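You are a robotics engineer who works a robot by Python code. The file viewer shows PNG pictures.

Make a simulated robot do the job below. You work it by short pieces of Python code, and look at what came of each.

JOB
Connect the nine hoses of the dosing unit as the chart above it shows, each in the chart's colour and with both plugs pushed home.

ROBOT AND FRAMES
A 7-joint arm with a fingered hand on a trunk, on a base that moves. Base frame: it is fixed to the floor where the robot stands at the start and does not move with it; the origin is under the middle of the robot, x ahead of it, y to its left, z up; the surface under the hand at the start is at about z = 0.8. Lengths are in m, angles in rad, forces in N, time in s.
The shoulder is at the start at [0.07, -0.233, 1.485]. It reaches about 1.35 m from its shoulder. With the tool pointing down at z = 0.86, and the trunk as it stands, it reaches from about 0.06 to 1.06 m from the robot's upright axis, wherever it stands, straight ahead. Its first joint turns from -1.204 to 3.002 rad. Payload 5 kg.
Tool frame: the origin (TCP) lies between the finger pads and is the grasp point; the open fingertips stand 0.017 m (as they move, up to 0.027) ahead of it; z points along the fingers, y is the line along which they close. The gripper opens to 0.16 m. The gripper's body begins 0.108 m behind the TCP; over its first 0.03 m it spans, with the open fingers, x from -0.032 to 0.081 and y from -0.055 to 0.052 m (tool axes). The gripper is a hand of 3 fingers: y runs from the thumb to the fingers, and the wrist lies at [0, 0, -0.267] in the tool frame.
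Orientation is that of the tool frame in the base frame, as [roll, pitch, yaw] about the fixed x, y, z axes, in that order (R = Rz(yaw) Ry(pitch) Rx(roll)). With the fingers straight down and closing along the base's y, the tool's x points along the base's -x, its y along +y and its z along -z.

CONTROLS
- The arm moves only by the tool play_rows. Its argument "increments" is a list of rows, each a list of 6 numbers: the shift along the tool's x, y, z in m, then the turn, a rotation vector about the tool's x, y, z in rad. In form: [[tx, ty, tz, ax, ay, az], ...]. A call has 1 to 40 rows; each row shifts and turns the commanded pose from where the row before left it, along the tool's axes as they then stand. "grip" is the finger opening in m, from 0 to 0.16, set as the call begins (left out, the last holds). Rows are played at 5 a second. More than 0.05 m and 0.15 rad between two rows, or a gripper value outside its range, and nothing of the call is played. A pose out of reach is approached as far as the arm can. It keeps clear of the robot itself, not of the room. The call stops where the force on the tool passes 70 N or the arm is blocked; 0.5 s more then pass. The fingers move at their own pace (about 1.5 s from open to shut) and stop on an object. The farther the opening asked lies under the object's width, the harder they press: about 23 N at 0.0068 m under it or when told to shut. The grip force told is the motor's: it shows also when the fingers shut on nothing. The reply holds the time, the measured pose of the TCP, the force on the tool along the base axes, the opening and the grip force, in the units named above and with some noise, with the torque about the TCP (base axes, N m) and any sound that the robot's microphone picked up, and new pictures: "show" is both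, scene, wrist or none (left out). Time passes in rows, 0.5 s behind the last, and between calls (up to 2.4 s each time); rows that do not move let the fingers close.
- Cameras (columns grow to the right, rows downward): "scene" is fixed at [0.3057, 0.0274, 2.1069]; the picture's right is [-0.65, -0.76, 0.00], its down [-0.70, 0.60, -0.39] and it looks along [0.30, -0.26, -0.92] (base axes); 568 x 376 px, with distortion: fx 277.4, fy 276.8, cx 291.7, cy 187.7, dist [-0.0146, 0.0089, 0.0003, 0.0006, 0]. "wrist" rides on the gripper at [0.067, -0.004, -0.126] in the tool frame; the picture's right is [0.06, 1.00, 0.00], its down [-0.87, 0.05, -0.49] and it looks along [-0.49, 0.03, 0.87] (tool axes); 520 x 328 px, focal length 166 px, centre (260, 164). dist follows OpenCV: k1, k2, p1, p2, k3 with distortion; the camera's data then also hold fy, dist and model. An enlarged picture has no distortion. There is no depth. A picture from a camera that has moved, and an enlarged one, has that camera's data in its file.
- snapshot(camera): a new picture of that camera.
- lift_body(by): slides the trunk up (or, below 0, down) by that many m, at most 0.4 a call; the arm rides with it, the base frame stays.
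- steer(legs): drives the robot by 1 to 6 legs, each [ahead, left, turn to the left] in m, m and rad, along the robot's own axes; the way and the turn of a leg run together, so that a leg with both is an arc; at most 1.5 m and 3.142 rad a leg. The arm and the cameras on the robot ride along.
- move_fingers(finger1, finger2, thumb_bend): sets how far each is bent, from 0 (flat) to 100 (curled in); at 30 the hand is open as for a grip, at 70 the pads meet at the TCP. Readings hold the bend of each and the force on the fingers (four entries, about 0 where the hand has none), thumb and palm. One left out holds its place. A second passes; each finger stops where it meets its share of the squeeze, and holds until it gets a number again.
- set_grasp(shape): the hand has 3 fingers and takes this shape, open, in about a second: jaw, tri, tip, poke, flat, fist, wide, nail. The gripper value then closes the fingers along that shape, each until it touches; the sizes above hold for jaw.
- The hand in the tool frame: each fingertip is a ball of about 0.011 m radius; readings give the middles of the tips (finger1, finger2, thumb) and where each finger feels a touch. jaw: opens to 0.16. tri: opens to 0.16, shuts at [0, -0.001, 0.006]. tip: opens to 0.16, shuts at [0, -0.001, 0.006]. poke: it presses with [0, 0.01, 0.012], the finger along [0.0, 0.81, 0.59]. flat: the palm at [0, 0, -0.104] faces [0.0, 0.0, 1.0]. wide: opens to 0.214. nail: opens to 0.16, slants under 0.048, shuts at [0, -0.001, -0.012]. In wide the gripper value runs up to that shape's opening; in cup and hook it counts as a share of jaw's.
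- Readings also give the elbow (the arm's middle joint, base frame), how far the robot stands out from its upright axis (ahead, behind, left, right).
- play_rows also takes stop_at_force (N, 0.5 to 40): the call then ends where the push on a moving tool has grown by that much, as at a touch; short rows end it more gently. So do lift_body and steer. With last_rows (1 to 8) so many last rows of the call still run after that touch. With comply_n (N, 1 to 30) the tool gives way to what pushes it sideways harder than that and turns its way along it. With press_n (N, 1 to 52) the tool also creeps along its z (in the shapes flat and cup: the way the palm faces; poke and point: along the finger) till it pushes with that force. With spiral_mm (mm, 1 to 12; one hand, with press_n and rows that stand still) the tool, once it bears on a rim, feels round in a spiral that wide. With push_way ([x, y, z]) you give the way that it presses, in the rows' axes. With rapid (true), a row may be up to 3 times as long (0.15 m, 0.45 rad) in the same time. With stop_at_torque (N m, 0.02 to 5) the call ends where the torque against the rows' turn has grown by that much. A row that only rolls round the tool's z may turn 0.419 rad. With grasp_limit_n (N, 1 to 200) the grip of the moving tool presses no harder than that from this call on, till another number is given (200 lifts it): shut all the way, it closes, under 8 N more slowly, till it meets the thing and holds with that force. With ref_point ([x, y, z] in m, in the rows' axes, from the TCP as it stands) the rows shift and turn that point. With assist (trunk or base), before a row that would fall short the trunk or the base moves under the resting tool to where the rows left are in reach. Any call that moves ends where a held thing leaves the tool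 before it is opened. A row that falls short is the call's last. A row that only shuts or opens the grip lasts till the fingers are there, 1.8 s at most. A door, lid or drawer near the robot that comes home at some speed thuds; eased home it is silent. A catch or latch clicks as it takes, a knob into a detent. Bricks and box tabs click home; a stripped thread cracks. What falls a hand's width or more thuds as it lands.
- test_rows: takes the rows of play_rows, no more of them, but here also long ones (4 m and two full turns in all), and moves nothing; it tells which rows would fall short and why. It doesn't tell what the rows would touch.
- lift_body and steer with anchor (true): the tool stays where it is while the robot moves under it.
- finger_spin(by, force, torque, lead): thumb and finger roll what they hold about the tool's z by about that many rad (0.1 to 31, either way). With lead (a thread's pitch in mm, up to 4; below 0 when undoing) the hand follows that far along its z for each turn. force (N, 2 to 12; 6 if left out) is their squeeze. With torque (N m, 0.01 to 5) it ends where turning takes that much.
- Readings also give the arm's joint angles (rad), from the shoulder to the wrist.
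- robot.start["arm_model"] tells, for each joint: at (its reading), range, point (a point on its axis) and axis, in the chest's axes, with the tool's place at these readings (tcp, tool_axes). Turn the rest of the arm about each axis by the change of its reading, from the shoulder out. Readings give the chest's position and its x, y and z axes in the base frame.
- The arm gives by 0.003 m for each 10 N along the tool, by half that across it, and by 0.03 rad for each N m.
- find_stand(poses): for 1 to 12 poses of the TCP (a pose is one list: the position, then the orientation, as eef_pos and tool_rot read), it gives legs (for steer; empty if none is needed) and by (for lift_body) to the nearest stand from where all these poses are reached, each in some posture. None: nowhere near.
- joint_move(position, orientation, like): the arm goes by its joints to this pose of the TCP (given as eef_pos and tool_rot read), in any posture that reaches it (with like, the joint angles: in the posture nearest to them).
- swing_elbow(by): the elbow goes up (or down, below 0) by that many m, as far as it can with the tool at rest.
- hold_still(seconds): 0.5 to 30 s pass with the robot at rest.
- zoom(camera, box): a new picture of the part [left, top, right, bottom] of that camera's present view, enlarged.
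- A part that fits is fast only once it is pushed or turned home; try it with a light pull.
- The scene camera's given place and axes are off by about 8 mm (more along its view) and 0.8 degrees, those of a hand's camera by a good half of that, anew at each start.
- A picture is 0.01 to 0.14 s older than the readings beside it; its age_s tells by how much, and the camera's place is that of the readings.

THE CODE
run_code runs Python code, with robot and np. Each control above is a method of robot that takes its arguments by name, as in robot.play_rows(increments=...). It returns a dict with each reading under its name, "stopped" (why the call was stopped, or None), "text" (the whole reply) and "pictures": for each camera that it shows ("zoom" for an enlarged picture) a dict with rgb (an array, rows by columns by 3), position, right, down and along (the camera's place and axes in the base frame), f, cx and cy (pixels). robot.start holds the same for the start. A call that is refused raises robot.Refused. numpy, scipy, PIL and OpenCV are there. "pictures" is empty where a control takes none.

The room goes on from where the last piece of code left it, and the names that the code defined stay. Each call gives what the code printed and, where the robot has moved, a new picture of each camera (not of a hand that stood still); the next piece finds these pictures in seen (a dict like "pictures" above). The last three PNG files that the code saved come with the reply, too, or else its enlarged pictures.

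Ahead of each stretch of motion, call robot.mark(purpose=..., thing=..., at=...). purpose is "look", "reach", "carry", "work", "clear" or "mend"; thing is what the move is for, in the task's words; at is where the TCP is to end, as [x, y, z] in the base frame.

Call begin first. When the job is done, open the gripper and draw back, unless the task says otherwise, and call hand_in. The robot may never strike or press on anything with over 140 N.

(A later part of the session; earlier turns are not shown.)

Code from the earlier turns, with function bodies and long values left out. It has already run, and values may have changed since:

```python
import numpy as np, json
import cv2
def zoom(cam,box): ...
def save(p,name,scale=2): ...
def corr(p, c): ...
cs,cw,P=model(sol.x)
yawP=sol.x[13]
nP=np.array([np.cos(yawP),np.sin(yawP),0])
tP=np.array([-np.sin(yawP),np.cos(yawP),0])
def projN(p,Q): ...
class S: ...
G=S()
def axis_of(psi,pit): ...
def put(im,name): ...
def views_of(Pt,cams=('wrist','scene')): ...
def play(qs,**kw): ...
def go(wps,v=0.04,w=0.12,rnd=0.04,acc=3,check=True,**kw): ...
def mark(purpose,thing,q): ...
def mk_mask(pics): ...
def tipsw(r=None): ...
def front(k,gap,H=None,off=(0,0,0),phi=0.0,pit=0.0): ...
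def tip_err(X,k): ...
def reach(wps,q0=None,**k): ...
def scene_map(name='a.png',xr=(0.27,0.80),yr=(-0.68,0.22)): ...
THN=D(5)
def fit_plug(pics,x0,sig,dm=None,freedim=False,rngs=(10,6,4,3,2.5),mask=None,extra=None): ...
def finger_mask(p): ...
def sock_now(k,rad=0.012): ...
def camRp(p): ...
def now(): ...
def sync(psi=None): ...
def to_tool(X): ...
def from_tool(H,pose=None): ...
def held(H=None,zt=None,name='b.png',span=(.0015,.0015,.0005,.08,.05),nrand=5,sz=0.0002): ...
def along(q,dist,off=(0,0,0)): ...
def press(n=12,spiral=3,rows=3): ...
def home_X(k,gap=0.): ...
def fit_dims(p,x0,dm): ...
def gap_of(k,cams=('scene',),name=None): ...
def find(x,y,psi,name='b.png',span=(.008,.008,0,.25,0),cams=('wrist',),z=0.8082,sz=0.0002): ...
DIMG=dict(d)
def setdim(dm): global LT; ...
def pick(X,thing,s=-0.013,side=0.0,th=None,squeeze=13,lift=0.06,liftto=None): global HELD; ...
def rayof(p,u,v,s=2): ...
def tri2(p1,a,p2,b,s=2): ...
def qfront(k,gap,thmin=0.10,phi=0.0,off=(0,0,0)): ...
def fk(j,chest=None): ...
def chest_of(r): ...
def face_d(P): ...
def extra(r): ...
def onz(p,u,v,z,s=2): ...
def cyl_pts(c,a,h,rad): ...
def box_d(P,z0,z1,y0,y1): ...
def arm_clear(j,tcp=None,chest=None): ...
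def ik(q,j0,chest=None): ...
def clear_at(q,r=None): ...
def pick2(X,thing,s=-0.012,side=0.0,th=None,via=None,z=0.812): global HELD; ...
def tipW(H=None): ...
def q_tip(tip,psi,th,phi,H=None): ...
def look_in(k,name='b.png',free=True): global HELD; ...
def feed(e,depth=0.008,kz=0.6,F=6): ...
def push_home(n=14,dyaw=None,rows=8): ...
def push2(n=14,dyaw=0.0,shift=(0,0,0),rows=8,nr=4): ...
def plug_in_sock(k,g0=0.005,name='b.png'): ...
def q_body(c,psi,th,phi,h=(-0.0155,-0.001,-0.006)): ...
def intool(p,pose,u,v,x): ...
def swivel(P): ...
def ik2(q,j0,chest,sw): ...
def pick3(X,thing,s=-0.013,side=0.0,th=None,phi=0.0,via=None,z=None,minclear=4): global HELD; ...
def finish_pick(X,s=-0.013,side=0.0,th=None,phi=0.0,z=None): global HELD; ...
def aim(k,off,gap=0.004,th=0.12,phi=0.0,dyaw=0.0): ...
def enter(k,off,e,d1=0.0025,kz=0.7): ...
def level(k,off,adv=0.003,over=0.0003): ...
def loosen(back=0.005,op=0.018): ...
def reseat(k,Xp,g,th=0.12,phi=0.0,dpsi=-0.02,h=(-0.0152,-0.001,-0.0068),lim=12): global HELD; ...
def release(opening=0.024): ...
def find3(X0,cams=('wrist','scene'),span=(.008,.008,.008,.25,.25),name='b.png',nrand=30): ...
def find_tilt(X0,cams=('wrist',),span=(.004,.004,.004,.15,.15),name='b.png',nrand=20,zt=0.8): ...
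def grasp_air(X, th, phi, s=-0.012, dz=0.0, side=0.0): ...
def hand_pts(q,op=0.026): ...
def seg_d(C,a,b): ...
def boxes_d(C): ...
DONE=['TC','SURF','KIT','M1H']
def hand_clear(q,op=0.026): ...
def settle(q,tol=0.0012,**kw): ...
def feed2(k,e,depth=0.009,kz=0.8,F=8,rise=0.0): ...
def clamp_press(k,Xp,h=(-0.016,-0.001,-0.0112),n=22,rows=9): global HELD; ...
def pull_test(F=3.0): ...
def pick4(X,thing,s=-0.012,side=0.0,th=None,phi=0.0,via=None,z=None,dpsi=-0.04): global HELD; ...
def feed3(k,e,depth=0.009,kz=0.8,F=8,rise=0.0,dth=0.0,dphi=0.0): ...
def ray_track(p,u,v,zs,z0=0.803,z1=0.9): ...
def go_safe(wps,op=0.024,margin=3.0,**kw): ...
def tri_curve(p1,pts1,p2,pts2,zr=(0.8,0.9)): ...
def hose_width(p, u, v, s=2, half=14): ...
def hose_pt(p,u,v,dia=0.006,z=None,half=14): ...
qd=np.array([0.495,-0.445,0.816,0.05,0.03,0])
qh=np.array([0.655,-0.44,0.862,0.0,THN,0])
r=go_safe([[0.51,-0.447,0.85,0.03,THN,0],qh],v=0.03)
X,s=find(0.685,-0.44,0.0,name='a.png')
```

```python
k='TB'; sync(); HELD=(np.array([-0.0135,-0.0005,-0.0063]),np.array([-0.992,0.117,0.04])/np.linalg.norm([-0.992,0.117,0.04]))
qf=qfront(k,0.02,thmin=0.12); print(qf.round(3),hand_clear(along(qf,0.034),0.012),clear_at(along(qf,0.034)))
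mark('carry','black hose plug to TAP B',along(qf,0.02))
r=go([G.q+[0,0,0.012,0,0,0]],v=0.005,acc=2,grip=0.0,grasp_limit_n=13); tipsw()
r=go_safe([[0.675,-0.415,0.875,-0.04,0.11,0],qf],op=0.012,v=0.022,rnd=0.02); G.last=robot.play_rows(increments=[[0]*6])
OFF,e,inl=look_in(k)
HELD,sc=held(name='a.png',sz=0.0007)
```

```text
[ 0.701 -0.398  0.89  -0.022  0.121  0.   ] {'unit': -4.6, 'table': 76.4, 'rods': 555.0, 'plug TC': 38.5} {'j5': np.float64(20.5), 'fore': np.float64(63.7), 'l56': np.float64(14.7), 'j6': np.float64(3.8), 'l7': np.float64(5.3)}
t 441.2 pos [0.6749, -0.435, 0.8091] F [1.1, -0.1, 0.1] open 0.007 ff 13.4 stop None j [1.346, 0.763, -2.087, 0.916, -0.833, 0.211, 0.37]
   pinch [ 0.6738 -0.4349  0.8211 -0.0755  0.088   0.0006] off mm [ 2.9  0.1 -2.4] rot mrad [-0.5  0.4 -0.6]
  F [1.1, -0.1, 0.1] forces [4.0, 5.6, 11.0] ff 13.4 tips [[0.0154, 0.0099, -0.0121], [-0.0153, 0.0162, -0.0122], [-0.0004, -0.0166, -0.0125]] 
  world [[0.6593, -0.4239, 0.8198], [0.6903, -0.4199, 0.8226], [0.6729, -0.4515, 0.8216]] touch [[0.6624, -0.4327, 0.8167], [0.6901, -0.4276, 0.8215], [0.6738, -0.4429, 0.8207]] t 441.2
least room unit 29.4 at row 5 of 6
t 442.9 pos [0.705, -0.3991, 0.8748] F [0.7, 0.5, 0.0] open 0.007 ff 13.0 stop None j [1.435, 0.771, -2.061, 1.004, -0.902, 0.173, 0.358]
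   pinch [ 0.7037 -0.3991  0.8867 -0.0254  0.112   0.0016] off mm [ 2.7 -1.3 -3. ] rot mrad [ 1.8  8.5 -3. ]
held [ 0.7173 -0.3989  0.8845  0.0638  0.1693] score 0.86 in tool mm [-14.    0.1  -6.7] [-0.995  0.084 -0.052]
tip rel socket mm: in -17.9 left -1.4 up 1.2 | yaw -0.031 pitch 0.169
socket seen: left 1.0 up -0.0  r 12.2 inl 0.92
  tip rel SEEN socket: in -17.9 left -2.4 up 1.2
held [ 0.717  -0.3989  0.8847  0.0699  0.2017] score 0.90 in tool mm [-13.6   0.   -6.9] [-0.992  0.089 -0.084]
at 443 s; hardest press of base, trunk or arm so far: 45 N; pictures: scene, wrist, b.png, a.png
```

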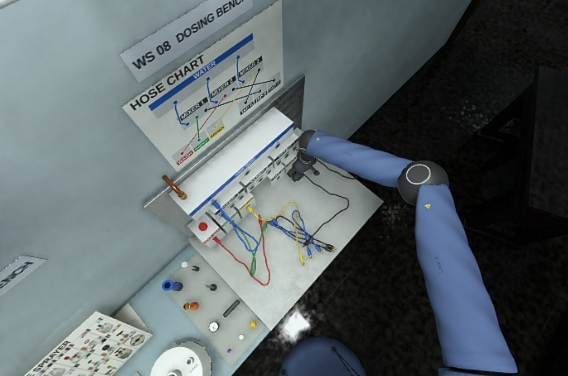

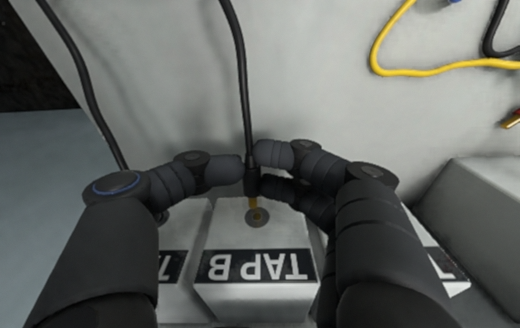

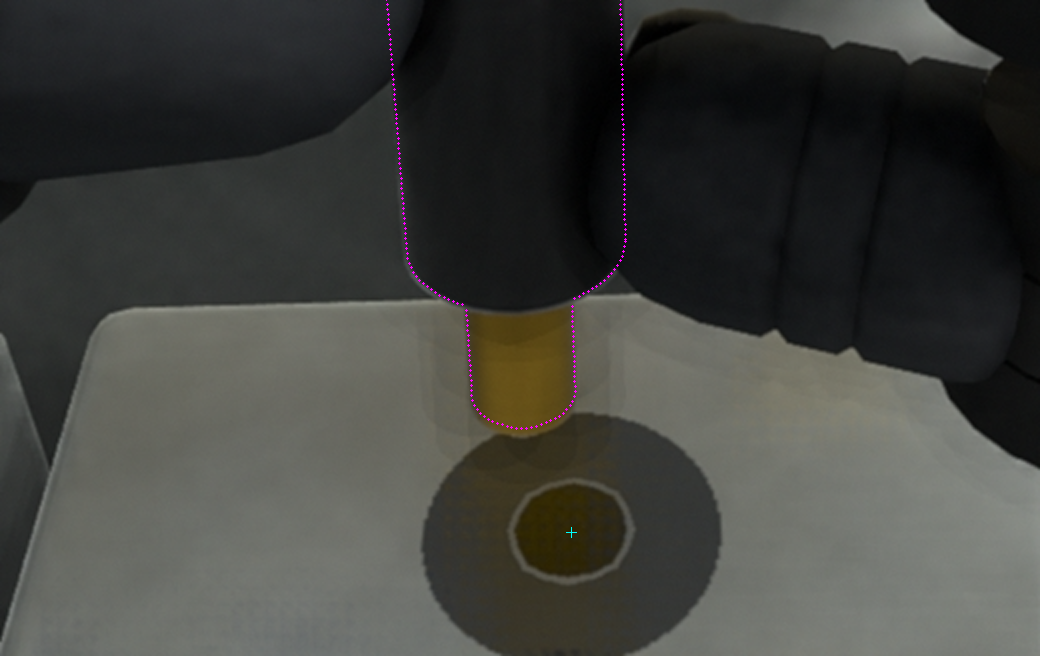

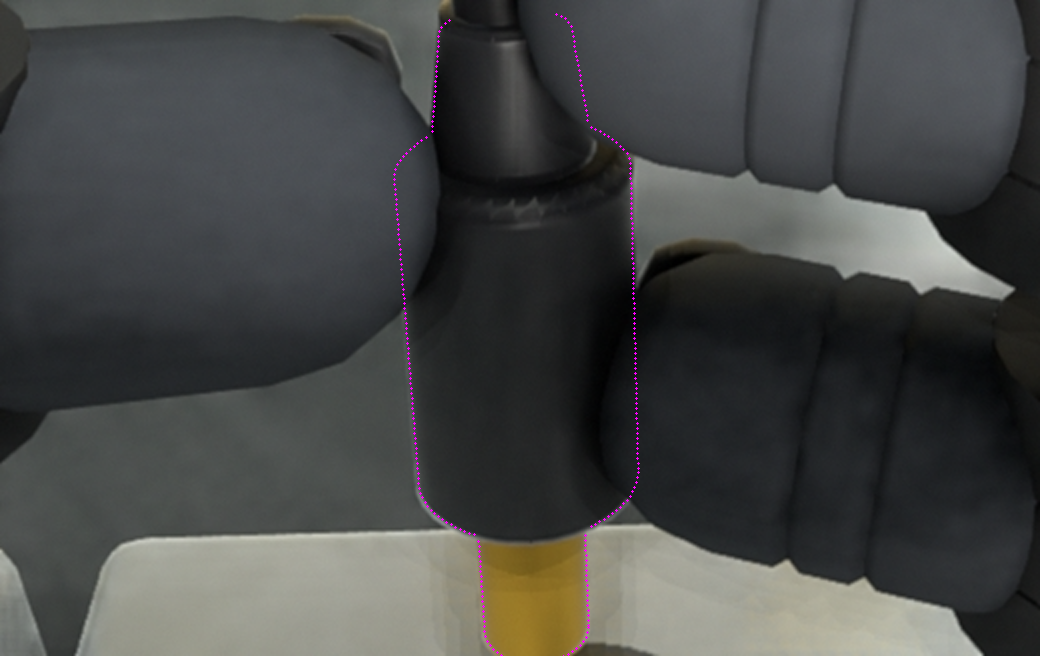

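```python
def strip(X,res=0.0001):
    V=views_of(X[:3],('scene',))[0]; a=axis_of(X[3],0); u=np.array([-a[1],a[0],0])
    ss=np.arange(-0.034,0.036,res); tt=np.arange(0.012,-0.012,-res); Q=X[:3]+ss[None,:,None]*a+tt[:,None,None]*u
    uu,vv,_=projN(V,Q); im=cv2.remap(V['rgb'],uu.astype(np.float32),vv.astype(np.float32),cv2.INTER_CUBIC)
    for s_ in(-0.0221,-0.0128,0.0128,0.0268): c=int((s_+0.034)/res); im[:25,c]=(255,0,255); im[-25:,c]=(255,0,255); im[25:-25:8,c]=(255,0,255)
    return im
ims=[]
for x,y,psi in[(0.352,-0.255,3.55),(0.355,-0.272,3.5),(0.385,-0.222,3.1)]:
    Xs,s=find(x,y,psi,cams=('scene',)); ims.append(strip(Xs))
put(np.vstack(ims),'a.png'); put(strip(home_X('TC',0.0)),'b.png')
```

```text
plug [ 0.3512 -0.2561  0.8082  3.6003  0.0154] score 0.75
plug [ 0.355  -0.273   0.8082  3.5413 -0.0008] score 0.88
plug [ 0.3847 -0.2236  0.8082  3.0782  0.0033] score 0.85
at 443 s; hardest press of base, trunk or arm so far: 45 N; pictures: a.png, b.png
```

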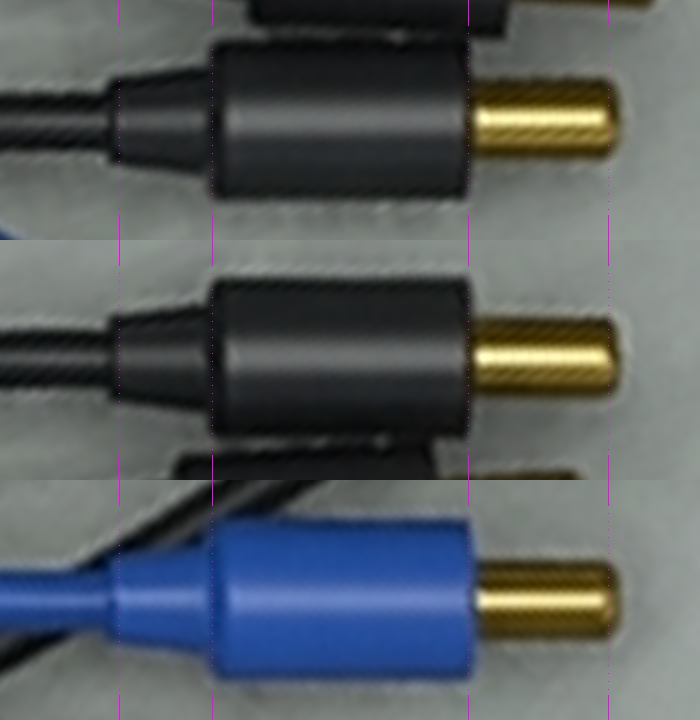

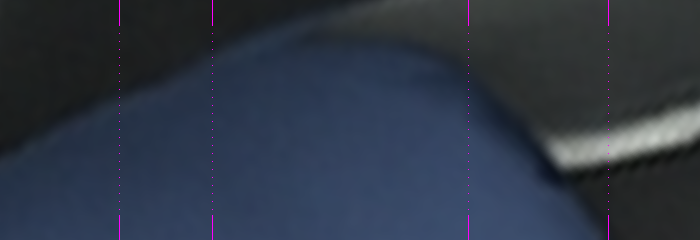

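```python
HELD=(HELD[0],HELD[1]); OFF,e,inl=aim(k,OFF,0.005,th=0.095)
```

```text
aim [ 0.716  -0.3962  0.8868  0.0046  0.095   0.    ] plug pitch 0.179 {'j5': np.float64(11.9), 'fore': np.float64(53.0), 'l56': np.float64(6.8), 'j6': np.float64(-0.9), 'l7': np.float64(0.2)}
t 444.3 pos [0.7173, -0.3979, 0.8762] F [-0.4, -0.4, -0.5] open 0.007 ff 12.7 stop None j [1.429, 0.731, -2.07, 0.935, -0.915, 0.218, 0.316]
   pinch [ 0.7162 -0.398   0.8881  0.0032  0.096   0.0066] off mm [ 0.2 -1.7  1.3] rot mrad [ 6.6 -1.  -1.4]
held [ 0.7278 -0.3967  0.8847  0.0978  0.2362] score 0.85 in tool mm [-13.2   0.   -7. ] [-0.986  0.091 -0.136]
tip rel socket mm: in -7.6 left 0.6 up 3.1 | yaw 0.003 pitch 0.236
socket seen: left 0.9 up 0.2  r 12.2 inl 0.89
  tip rel SEEN socket: in -7.6 left -0.3 up 2.9
at 445 s; hardest press of base, trunk or arm so far: 45 N; pictures: scene, wrist, b.png
```

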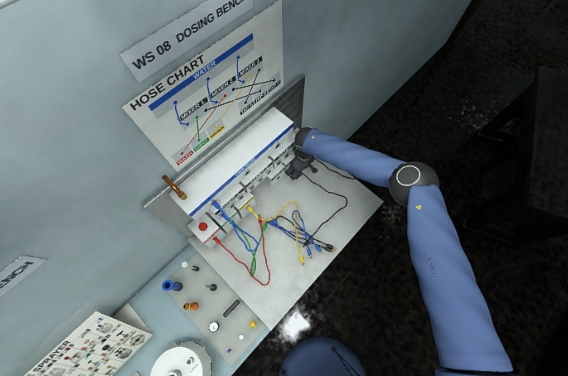

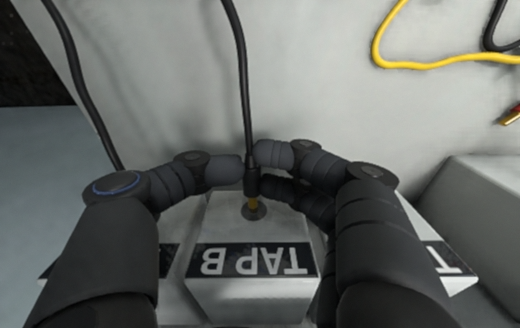

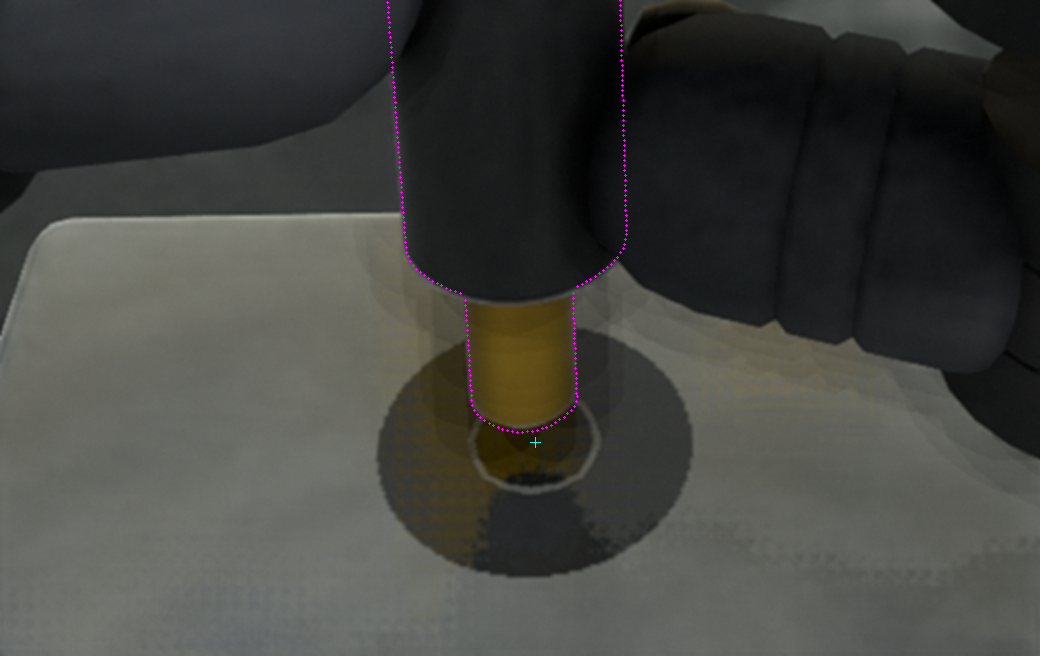

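```python
mark('work','black hose plug into TAP B',along(G.q,0.021))
din=feed3(k,e,depth=0.005,kz=0.62,rise=0.003,F=10)
Xp,g=plug_in_sock(k,0.014-din)
```

```text
t 446.4 pos [0.7288, -0.3952, 0.874] F [-9.9, -1.0, -0.3] open 0.0067 ff 13.3 stop None j [1.421, 0.7, -2.072, 0.878, -0.922, 0.241, 0.3]
   pinch [ 0.7276 -0.3953  0.8859  0.003   0.096   0.0046] off mm [-2.1 -0.2 -3.6] rot mrad [ 0.   3.3 -2.5]
  F [-9.9, -1.0, -0.3] forces [4.7, 5.8, 11.1] ff 13.3 tips [[0.0154, 0.0099, -0.0121], [-0.0147, 0.0158, -0.0104], [-0.0004, -0.0166, -0.0125]] 
  world [[0.7123, -0.3854, 0.8846], [0.7424, -0.3794, 0.8858], [0.7281, -0.4119, 0.8864]] touch [[0.7149, -0.3926, 0.8818], [0.7435, -0.3873, 0.8866], [0.7271, -0.4036, 0.8845]] t 446.4
fed: tip in 4.5 left -0.3 up 2.9
TB gap 10.0 mm yaw -0.008 pitch 0.093 score 0.92 in tool [-12.1  -0.1  -7.9] [-0.997  0.083  0.004]
at 447 s; hardest press of base, trunk or arm so far: 45 N; pictures: scene, wrist, b.png
```

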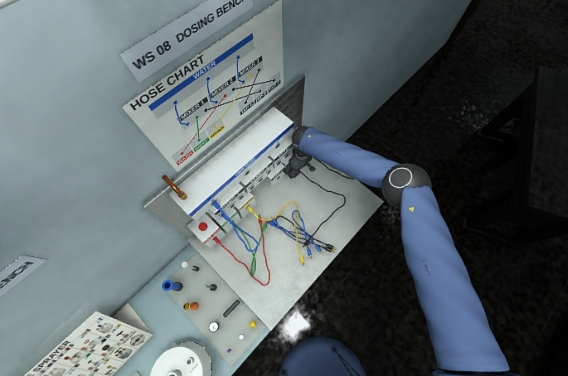

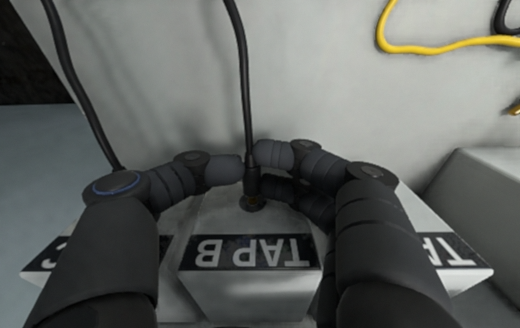

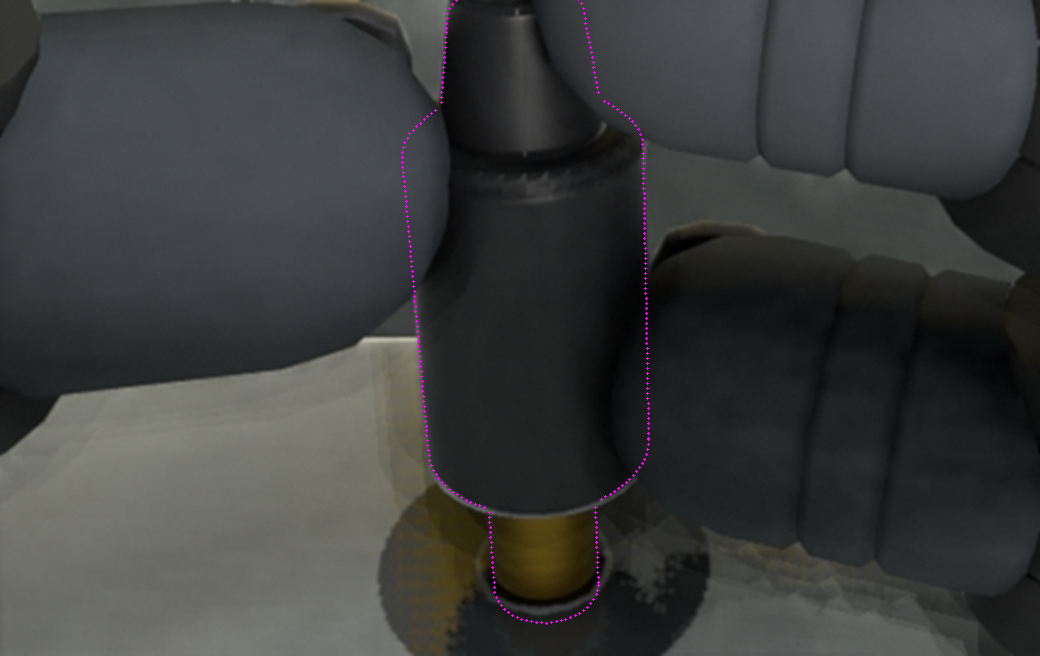

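```python
HELD=to_tool(Xp)
r=push2(13,shift=[0,0,0.003],rows=6,nr=4)
Xp,g=plug_in_sock(k,0.007); print(clear_at(G.q))
```

```text
press went in 4.2 left -1.1 up 3.3 | stop: None [-9.42, -0.57, -1.25] [-0.01, -0.04, 0.06] [ 0.731 -0.396  0.892  0.004  0.096  0.004]
  F [-11.2, 0.4, -0.6] forces [5.8, 6.3, 10.9] ff 13.0 tips [[0.0158, 0.0092, -0.0129], [-0.0147, 0.0158, -0.0104], [-0.0004, -0.0166, -0.0125]] 
  world [[0.7162, -0.3869, 0.8893], [0.7468, -0.3802, 0.8897], [0.7324, -0.4127, 0.8903]] touch [[0.7187, -0.3945, 0.8862], [0.7485, -0.3873, 0.8897], [0.7308, -0.4035, 0.889]] t 448.2
TB gap 5.9 mm yaw 0.013 pitch 0.037 score 0.90 in tool [-11.8   0.1  -6.2] [-0.993  0.104  0.059]
{'j5': np.float64(19.1), 'fore': np.float64(60.9), 'l56': np.float64(12.4), 'j6': np.float64(4.7), 'l7': np.float64(5.9)}
at 448 s; hardest press of base, trunk or arm so far: 45 N; pictures: scene, wrist, b.png
```

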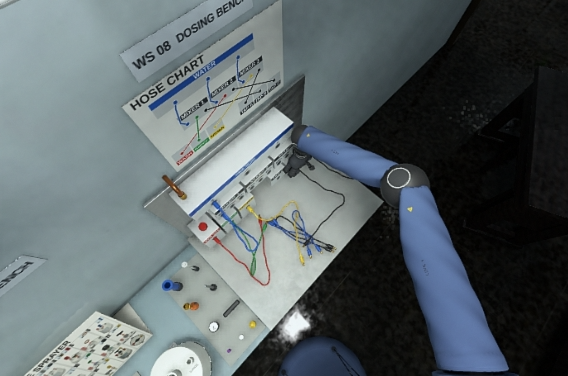

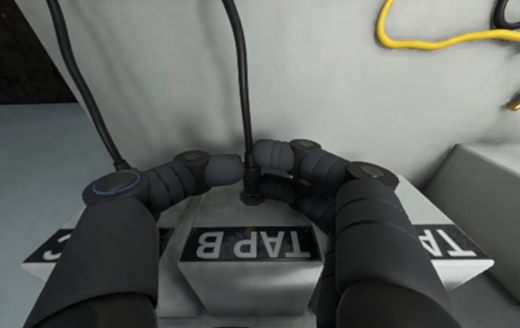

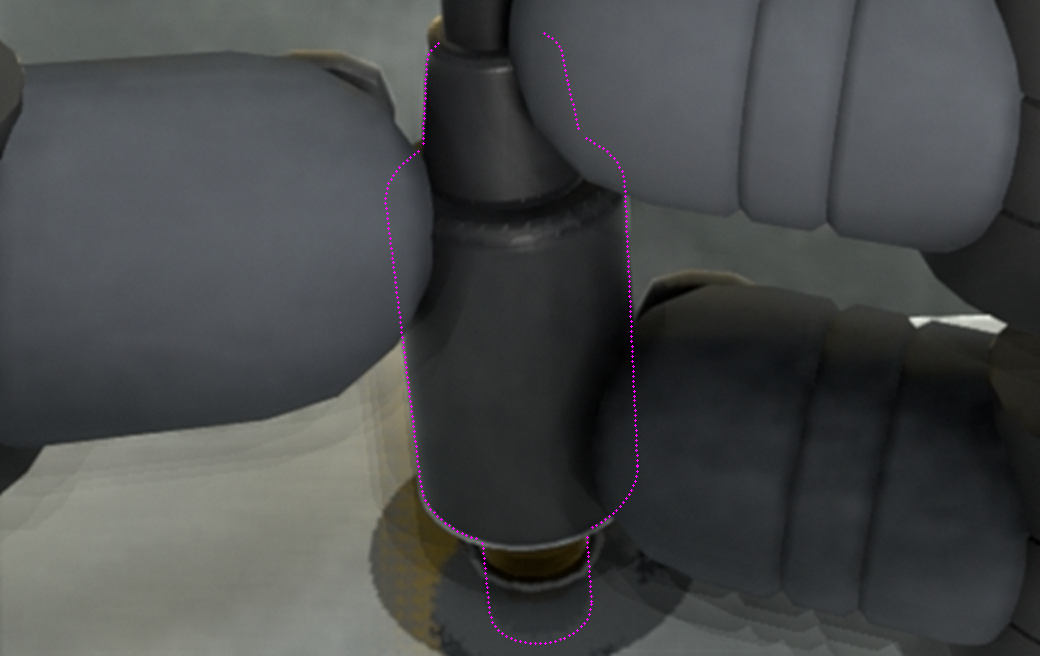

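```python
def regrip(k,g,th=0.13,phi=0.0,op=0.018,h=(-0.0165,-0.001,-0.0108),dpsi=-0.015):
    sync(); f0=max(0,-np.array(G.last['wrist_force'])@nP); back=f0/3.0*0.001
    q=q_body(home_X(k,g)[:3],yawP+dpsi,th,phi,h); print('regrip',q.round(4),'room at home',{a:float(b) for a,b in {**clear_at(along(q,g+0.002)),**hand_clear(along(q,g),0.012)}.items() if b<30})
    q0=G.q.copy(); n=max(3,int(np.ceil(max(abs(q[3:]-q0[3:]))/0.08)))
    qs=[along(q0,-back*0.5),along(q0,-back),along(q0,-back)]+[along(q0+(q-q0)*t,-back) for t in np.linspace(0,1,n+1)[1:]]
    r=play(np.array(qs),grip=op); extra(r); sync()
    return plug_in_sock(k,g)
Xp,g=regrip(k,g,th=0.135)
```

```text
regrip [ 0.7263 -0.3962  0.8868  0.0802  0.135   0.    ] room at home {'j5': 25.4, 'l56': 19.5, 'j6': 9.8, 'l7': 8.5, 'unit': 2.5}
t 449.8 pos [0.7284, -0.3938, 0.874] F [0.4, 0.1, -0.3] open 0.0184 ff 0.0 stop None j [1.426, 0.73, -2.072, 0.934, -0.876, 0.211, 0.246]
   pinch [ 0.7268 -0.3939  0.8859  0.0814  0.132  -0.0016] off mm [ 4.2  2.6 -0.9] rot mrad [-1.8  2.9  1.1]
TB gap 4.5 mm yaw -0.016 pitch 0.059 score 0.91 in tool [-16.7  -2.4  -8.9] [-0.997 -0.003  0.074]
at 450 s; hardest press of base, trunk or arm so far: 45 N; pictures: scene, wrist, b.png
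```

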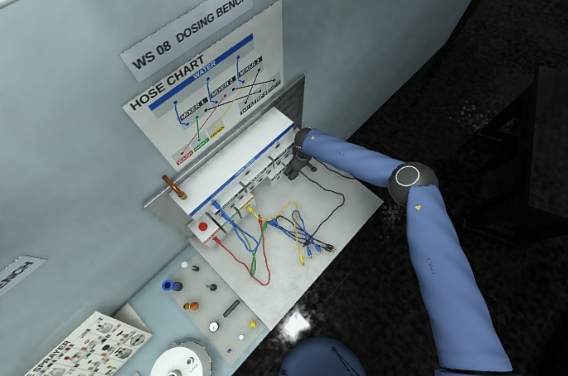

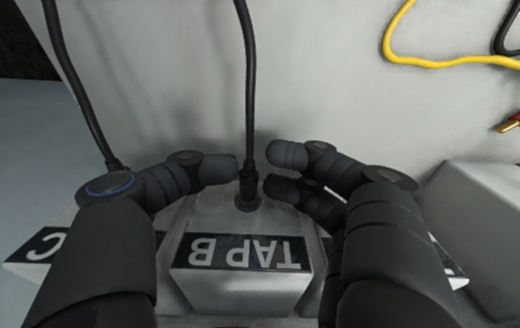

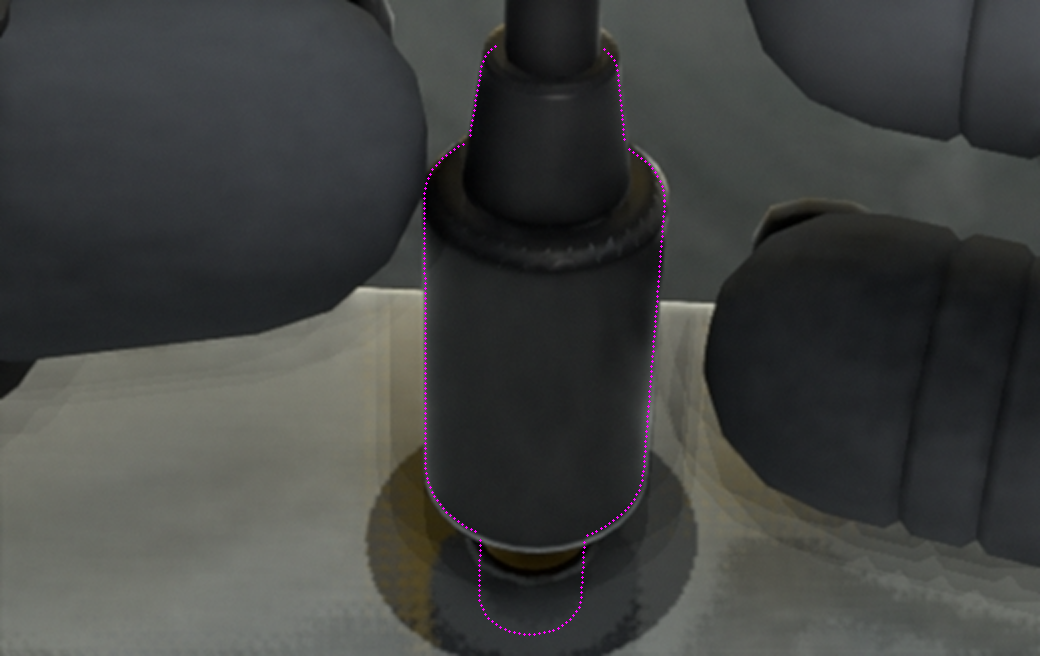

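```python
snap,g=clamp_press(k,Xp)
if snap: pull_test(); DONE.append(k)
scene_map('a.png')
```

```text
adjust [-0.  -1.4  1.9]
  F [-0.6, -0.2, -0.1] forces [2.8, 7.1, 15.0] ff 18.5 tips [[0.0148, 0.007, -0.0115], [-0.0157, 0.0151, -0.0123], [0.0003, -0.0182, -0.0135]] 
  world [[0.7143, -0.3904, 0.8818], [0.7437, -0.38, 0.8867], [0.7304, -0.4144, 0.8857]] touch [[0.7206, -0.3958, 0.8852], [0.7451, -0.3879, 0.8864], [0.733, -0.4057, 0.8871]] t 451.7
press went in 4.1 left 0.7 up -1.3 | stop: None [-18.65, -1.06, 1.51] [0.0, -0.31, -0.08] [ 0.73  -0.395  0.885  0.081  0.135 -0.001]
  F [-22.1, -1.4, 1.7] forces [8.0, 11.1, 23.5] ff 20.8 tips [[0.0148, 0.007, -0.0115], [-0.0157, 0.0151, -0.0123], [0.0009, -0.0179, -0.0142]] 
  world [[0.7155, -0.3906, 0.8814], [0.7449, -0.3802, 0.8863], [0.7308, -0.4144, 0.8859]] touch [[0.7202, -0.3966, 0.8835], [0.7451, -0.3884, 0.8864], [0.7338, -0.4063, 0.8863]] t 453.6
TB gap 2.5 mm yaw 0.036 pitch 0.079 score 0.85 in tool [-15.8  -1.4 -11.9] [-0.997  0.05   0.056]
at 454 s; hardest press of base, trunk or arm so far: 45 N; pictures: scene, wrist, b.png, a.png
```

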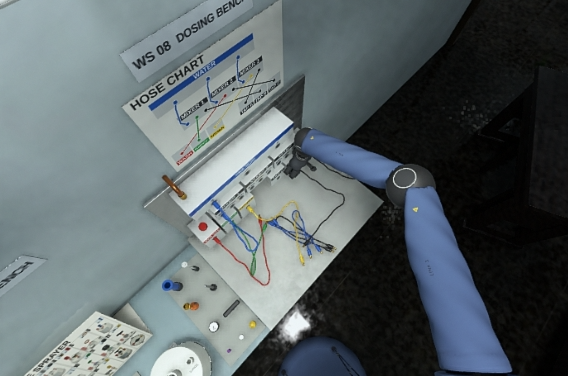

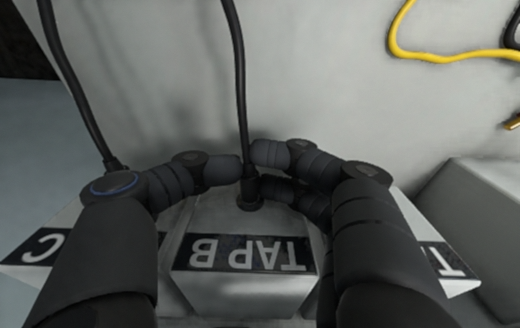

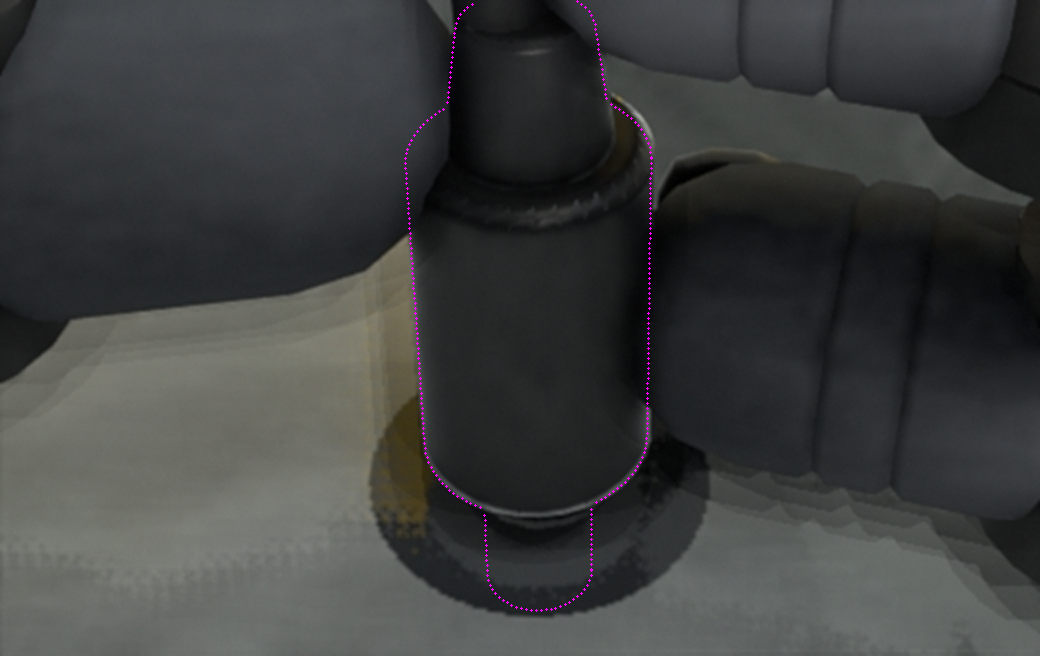

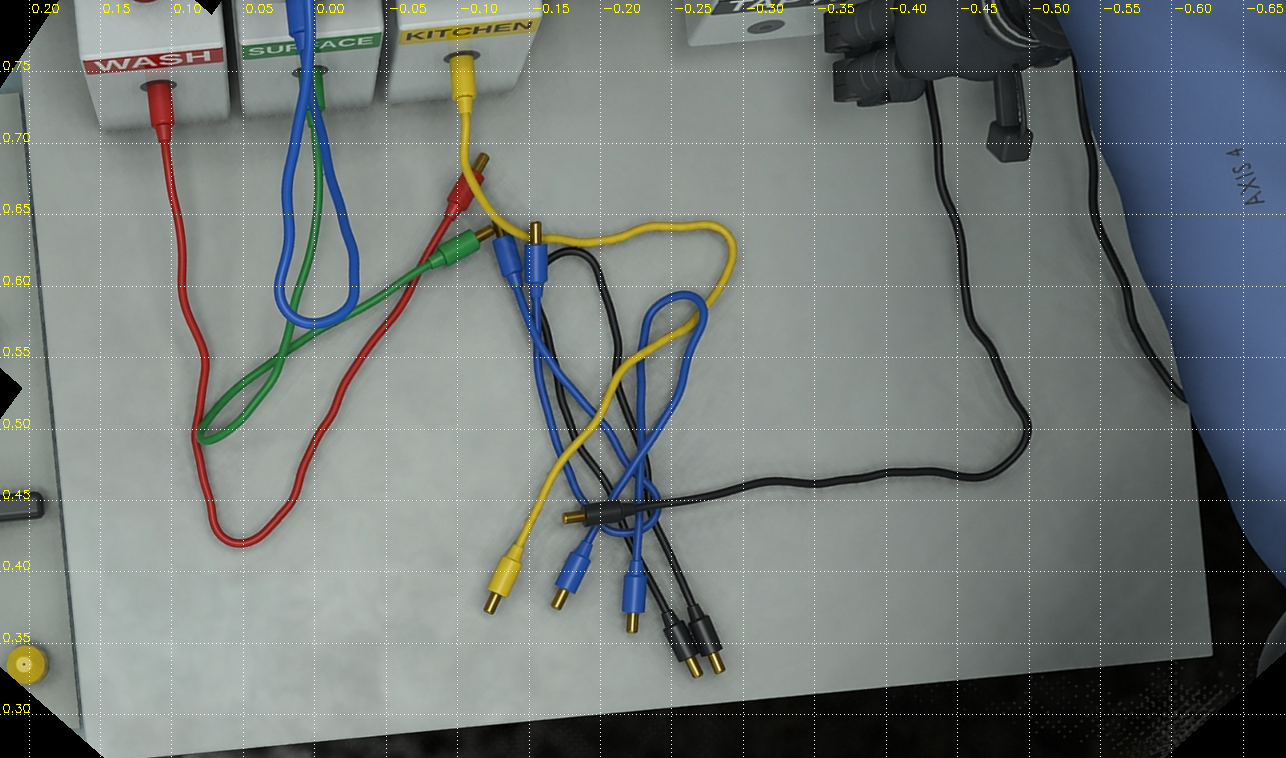

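```python
r=push2(25,shift=[0,0,0.002]+tP*0.0005,rows=8,nr=4); snap='snap' in r['text']
Xp,g=plug_in_sock(k,0.001)
if snap: pull_test(); DONE.append(k)
```

```text
press went in 3.9 left -1.2 up 1.4 | stop: None [-22.9, -1.39, -0.11] [-0.01, -0.31, -0.09] [ 0.734 -0.395  0.886  0.077  0.134 -0.   ]
   >> ['heard: snap']
  F [-21.4, -1.0, -0.1] forces [8.5, 11.0, 22.9] ff 20.2 tips [[0.0148, 0.007, -0.0115], [-0.0157, 0.0151, -0.0123], [0.0009, -0.0179, -0.0142]] 
  world [[0.72, -0.3882, 0.8826], [0.7494, -0.3778, 0.8875], [0.7353, -0.412, 0.8871]] touch [[0.7251, -0.3932, 0.8853], [0.7506, -0.3863, 0.8872], [0.7388, -0.4038, 0.8872]] t 455.5
TB gap -1.4 mm yaw 0.035 pitch 0.059 score 0.81 in tool [-15.6  -1.4 -11. ] [-0.996  0.053  0.075]
pull: hand moved 2.4 mm, pull -3.5 N [-3.34 -2.33 -0.34]
at 457 s; hardest press of base, trunk or arm so far: 45 N; pictures: scene, wrist, b.png
```

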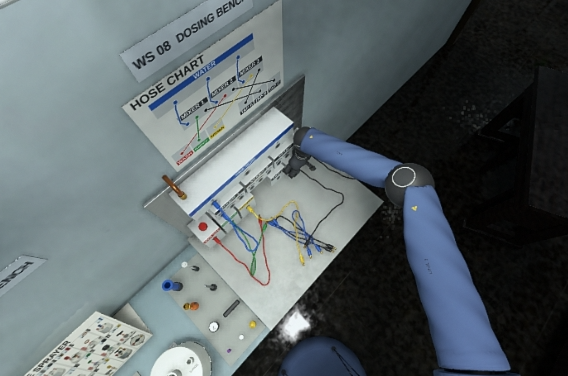

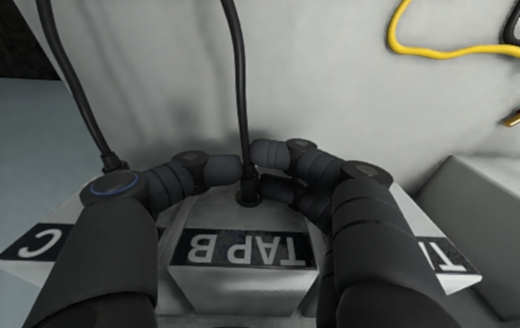

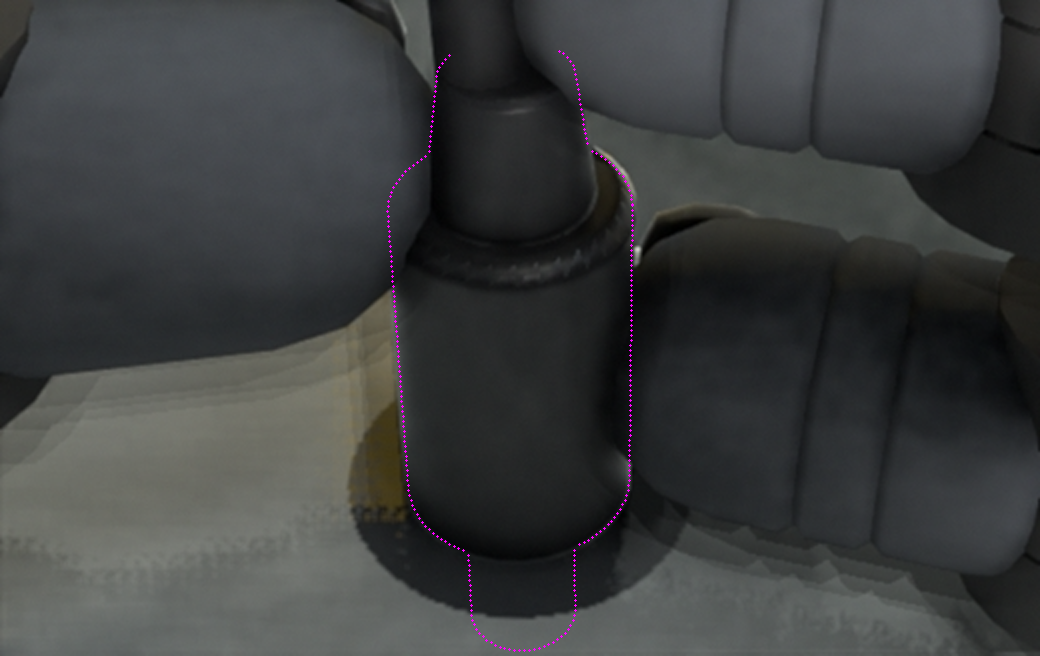

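```python
pull_test(4.0)
mark('clear','black hose plug',along(G.q,-0.06,off=[0,0,0.06]))
release(0.022); q0=G.q.copy()
r=go([along(q0,-0.012,off=[0,0,0.03]),along(q0,-0.07,off=[0,0.03,0.07])],v=0.035,rnd=0.02); extra(r)
mark('reach','green hose',[0.598,-0.05,0.82,-1.3,-0.1,0.1])
qh=np.array([0.585,-0.075,0.868,-1.3,-0.08,0.1])
r=go_safe([[0.56,-0.22,0.94,-0.7,0.05,0.05],[0.555,-0.13,0.885,-1.25,-0.05,0.1],qh],v=0.04,grip=0.018); G.last=robot.play_rows(increments=[[0]*6]); tipsw()
zw=corr(zoom('wrist',[160,0,380,190]),cw); save(zw,'a.png')
save(robot.snapshot(camera='wrist')['pictures']['wrist'],'c.png')
setdim(DIMG); X,s=find(0.627,-0.10,-1.1,span=(.006,.006,.002,.2,.1),z=0.809,sz=0.001)
```

```text
pull: hand moved 0.2 mm, pull 4.0 N [ 4.15 -1.69 -1.95]
t 461.3 pos [0.6643, -0.3694, 0.9443] F [0.7, 0.1, -0.4] open 0.0233 ff 0.1 stop None j [1.545, 0.902, -2.04, 1.292, -0.963, 0.059, 0.347]
   pinch [ 0.6627 -0.3695  0.9562  0.0792  0.137  -0.0026] off mm [ 1.   0.5 -0.7] rot mrad [-3.1 -5.7 -1.1]
least room plug KIT 42.5 at row 14 of 15
t 465.4 pos [0.5864, -0.0735, 0.855] F [-0.1, 0.4, 1.1] open 0.0177 ff 0.0 stop None j [1.279, 0.731, -1.78, 1.531, -1.026, -0.183, 2.047]
   pinch [ 0.5855 -0.0747  0.8669 -1.3025 -0.0784  0.1013] off mm [ 0.5  0.3 -1.1] rot mrad [-1.2 -1.7 -2.7]
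  F [-0.6, 0.6, -0.5] forces [0.1, 0.0, 0.0] ff 0.1 tips [[0.0149, 0.0198, -0.0109], [-0.0152, 0.0193, -0.0119], [-0.0001, -0.0216, -0.0137]] 
  world [[0.6005, -0.0551, 0.869], [0.6081, -0.0842, 0.8676], [0.5647, -0.0807, 0.8664]] touch [] t 465.7
plug [ 0.626  -0.0986  0.8081 -1.0584 -0.0953] score 0.76
at 466 s; hardest press of base, trunk or arm so far: 45 N; pictures: scene, wrist, a.png, c.png, b.png
```

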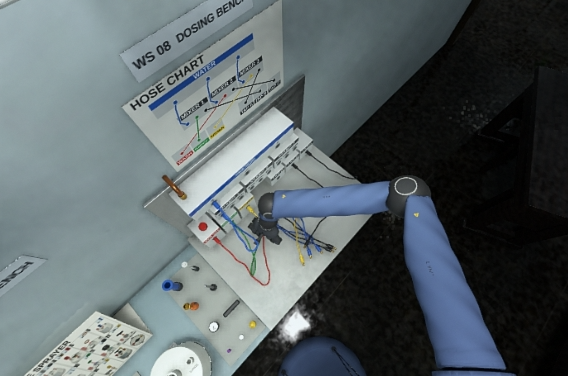

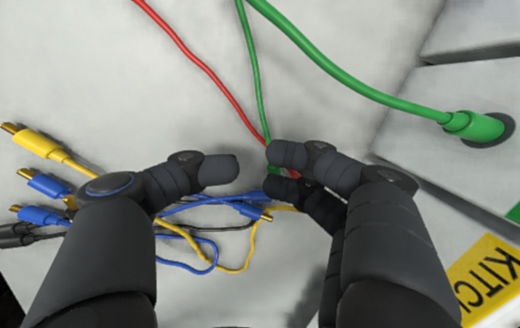

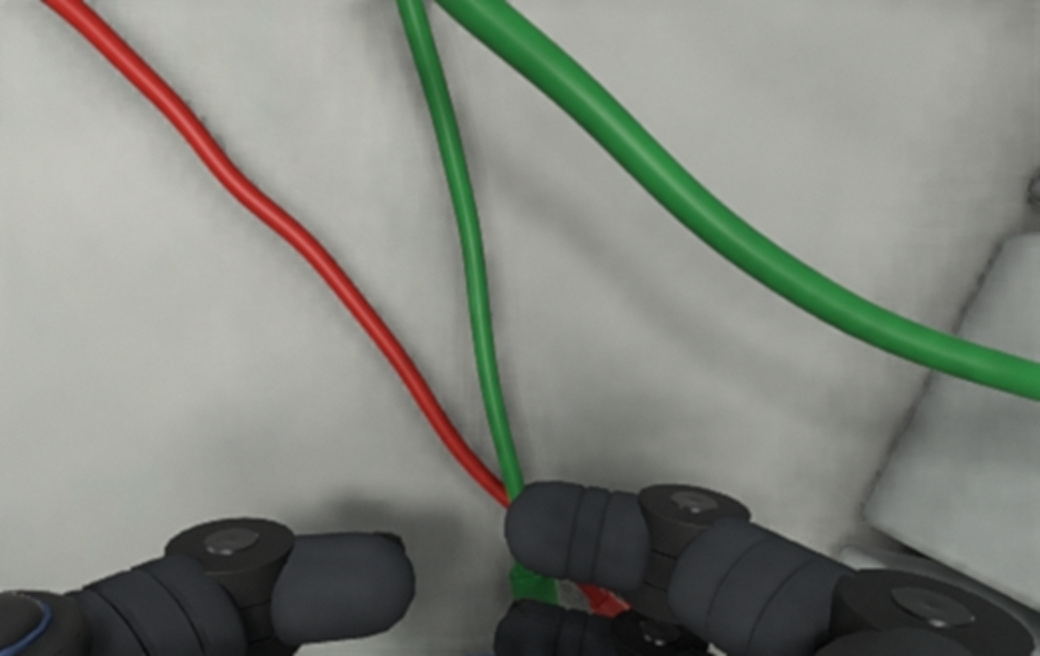

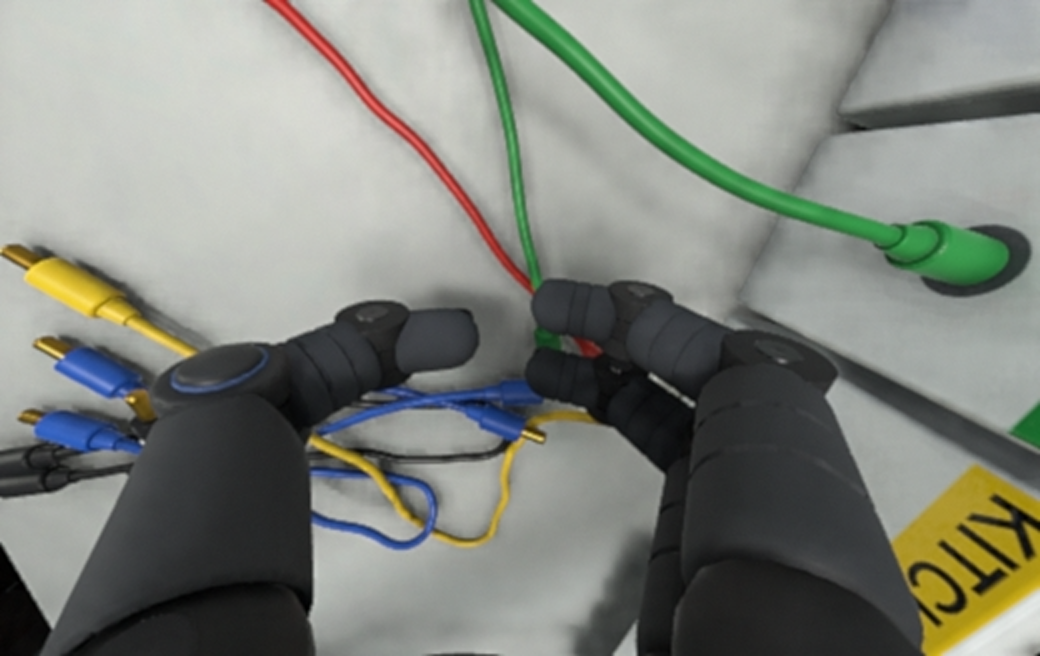

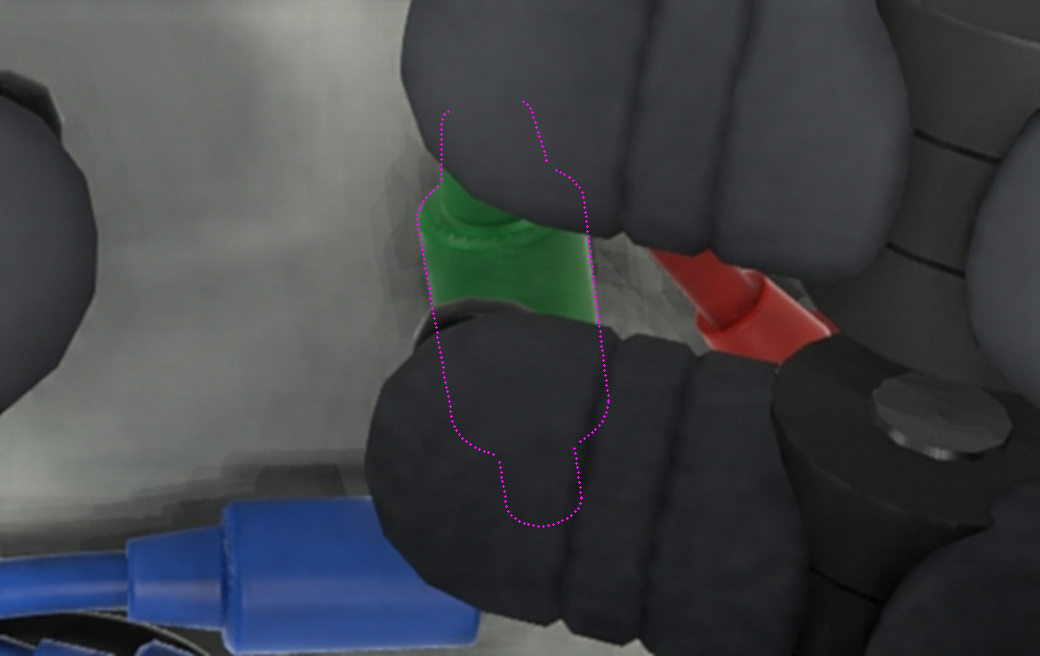

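```python
print('red on mat dia',[round(float(hose_pt(zw,u,v,z=0.803,half=10))*1000,2) for u,v in[(120,60),(200,140),(330,275),(410,380)]])
print('green first leg near plug')
for dia in(0.0057,0.006):
    print(dia,[hose_pt(zw,u,v,dia=dia,half=10).round(4).tolist() for u,v in[(425,50),(450,140),(470,230),(480,320),(492,400),(507,465)]])
print('by z',[onz(zw,u,v,0.815).round(4).tolist() for u,v in[(425,50),(450,140),(470,230),(480,320),(492,400),(507,465)]])
print('red',[onz(zw,u,v,0.803).round(4).tolist() for u,v in[(330,275),(410,380),(480,475)]])
```

```text
red on mat dia [5.64, 5.46, 5.44, 5.36]
green first leg near plug
0.0057 [[0.548, 0.0284, 0.8116], [0.5583, 0.0146, 0.8112], [0.569, -0.0011, 0.8078], [0.5778, -0.0204, 0.8169], [0.5884, -0.0391, 0.812], [0.5852, -0.0431, 0.8726]]
0.006 [[0.5473, 0.031, 0.8028], [0.5582, 0.0165, 0.8023], [0.5694, -0.0001, 0.7988], [0.5787, -0.0204, 0.8084], [0.5898, -0.0401, 0.8032], [0.5865, -0.0443, 0.867]]
by z [[0.5486, 0.0276, 0.815], [0.5587, 0.014, 0.815], [0.5689, -0.0018, 0.815], [0.5779, -0.0205, 0.815], [0.5878, -0.0389, 0.815], [0.5982, -0.0551, 0.815]]
red [[0.5371, -0.0231, 0.803], [0.5648, -0.0424, 0.803], [0.5937, -0.0633, 0.803]]
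at 466 s; hardest press of base, trunk or arm so far: 45 N; pictures: none, as the robot has not moved
```

```python
tv=scene_map('a.png')
pw=robot.snapshot(camera='wrist')['pictures']['wrist']; save(pw,'b.png',2)
ps=robot.snapshot(camera='scene')['pictures']['scene']; save(ps,'c.png',2)
```

```text
at 466 s; hardest press of base, trunk or arm so far: 45 N; pictures: a.png, b.png, c.png
```

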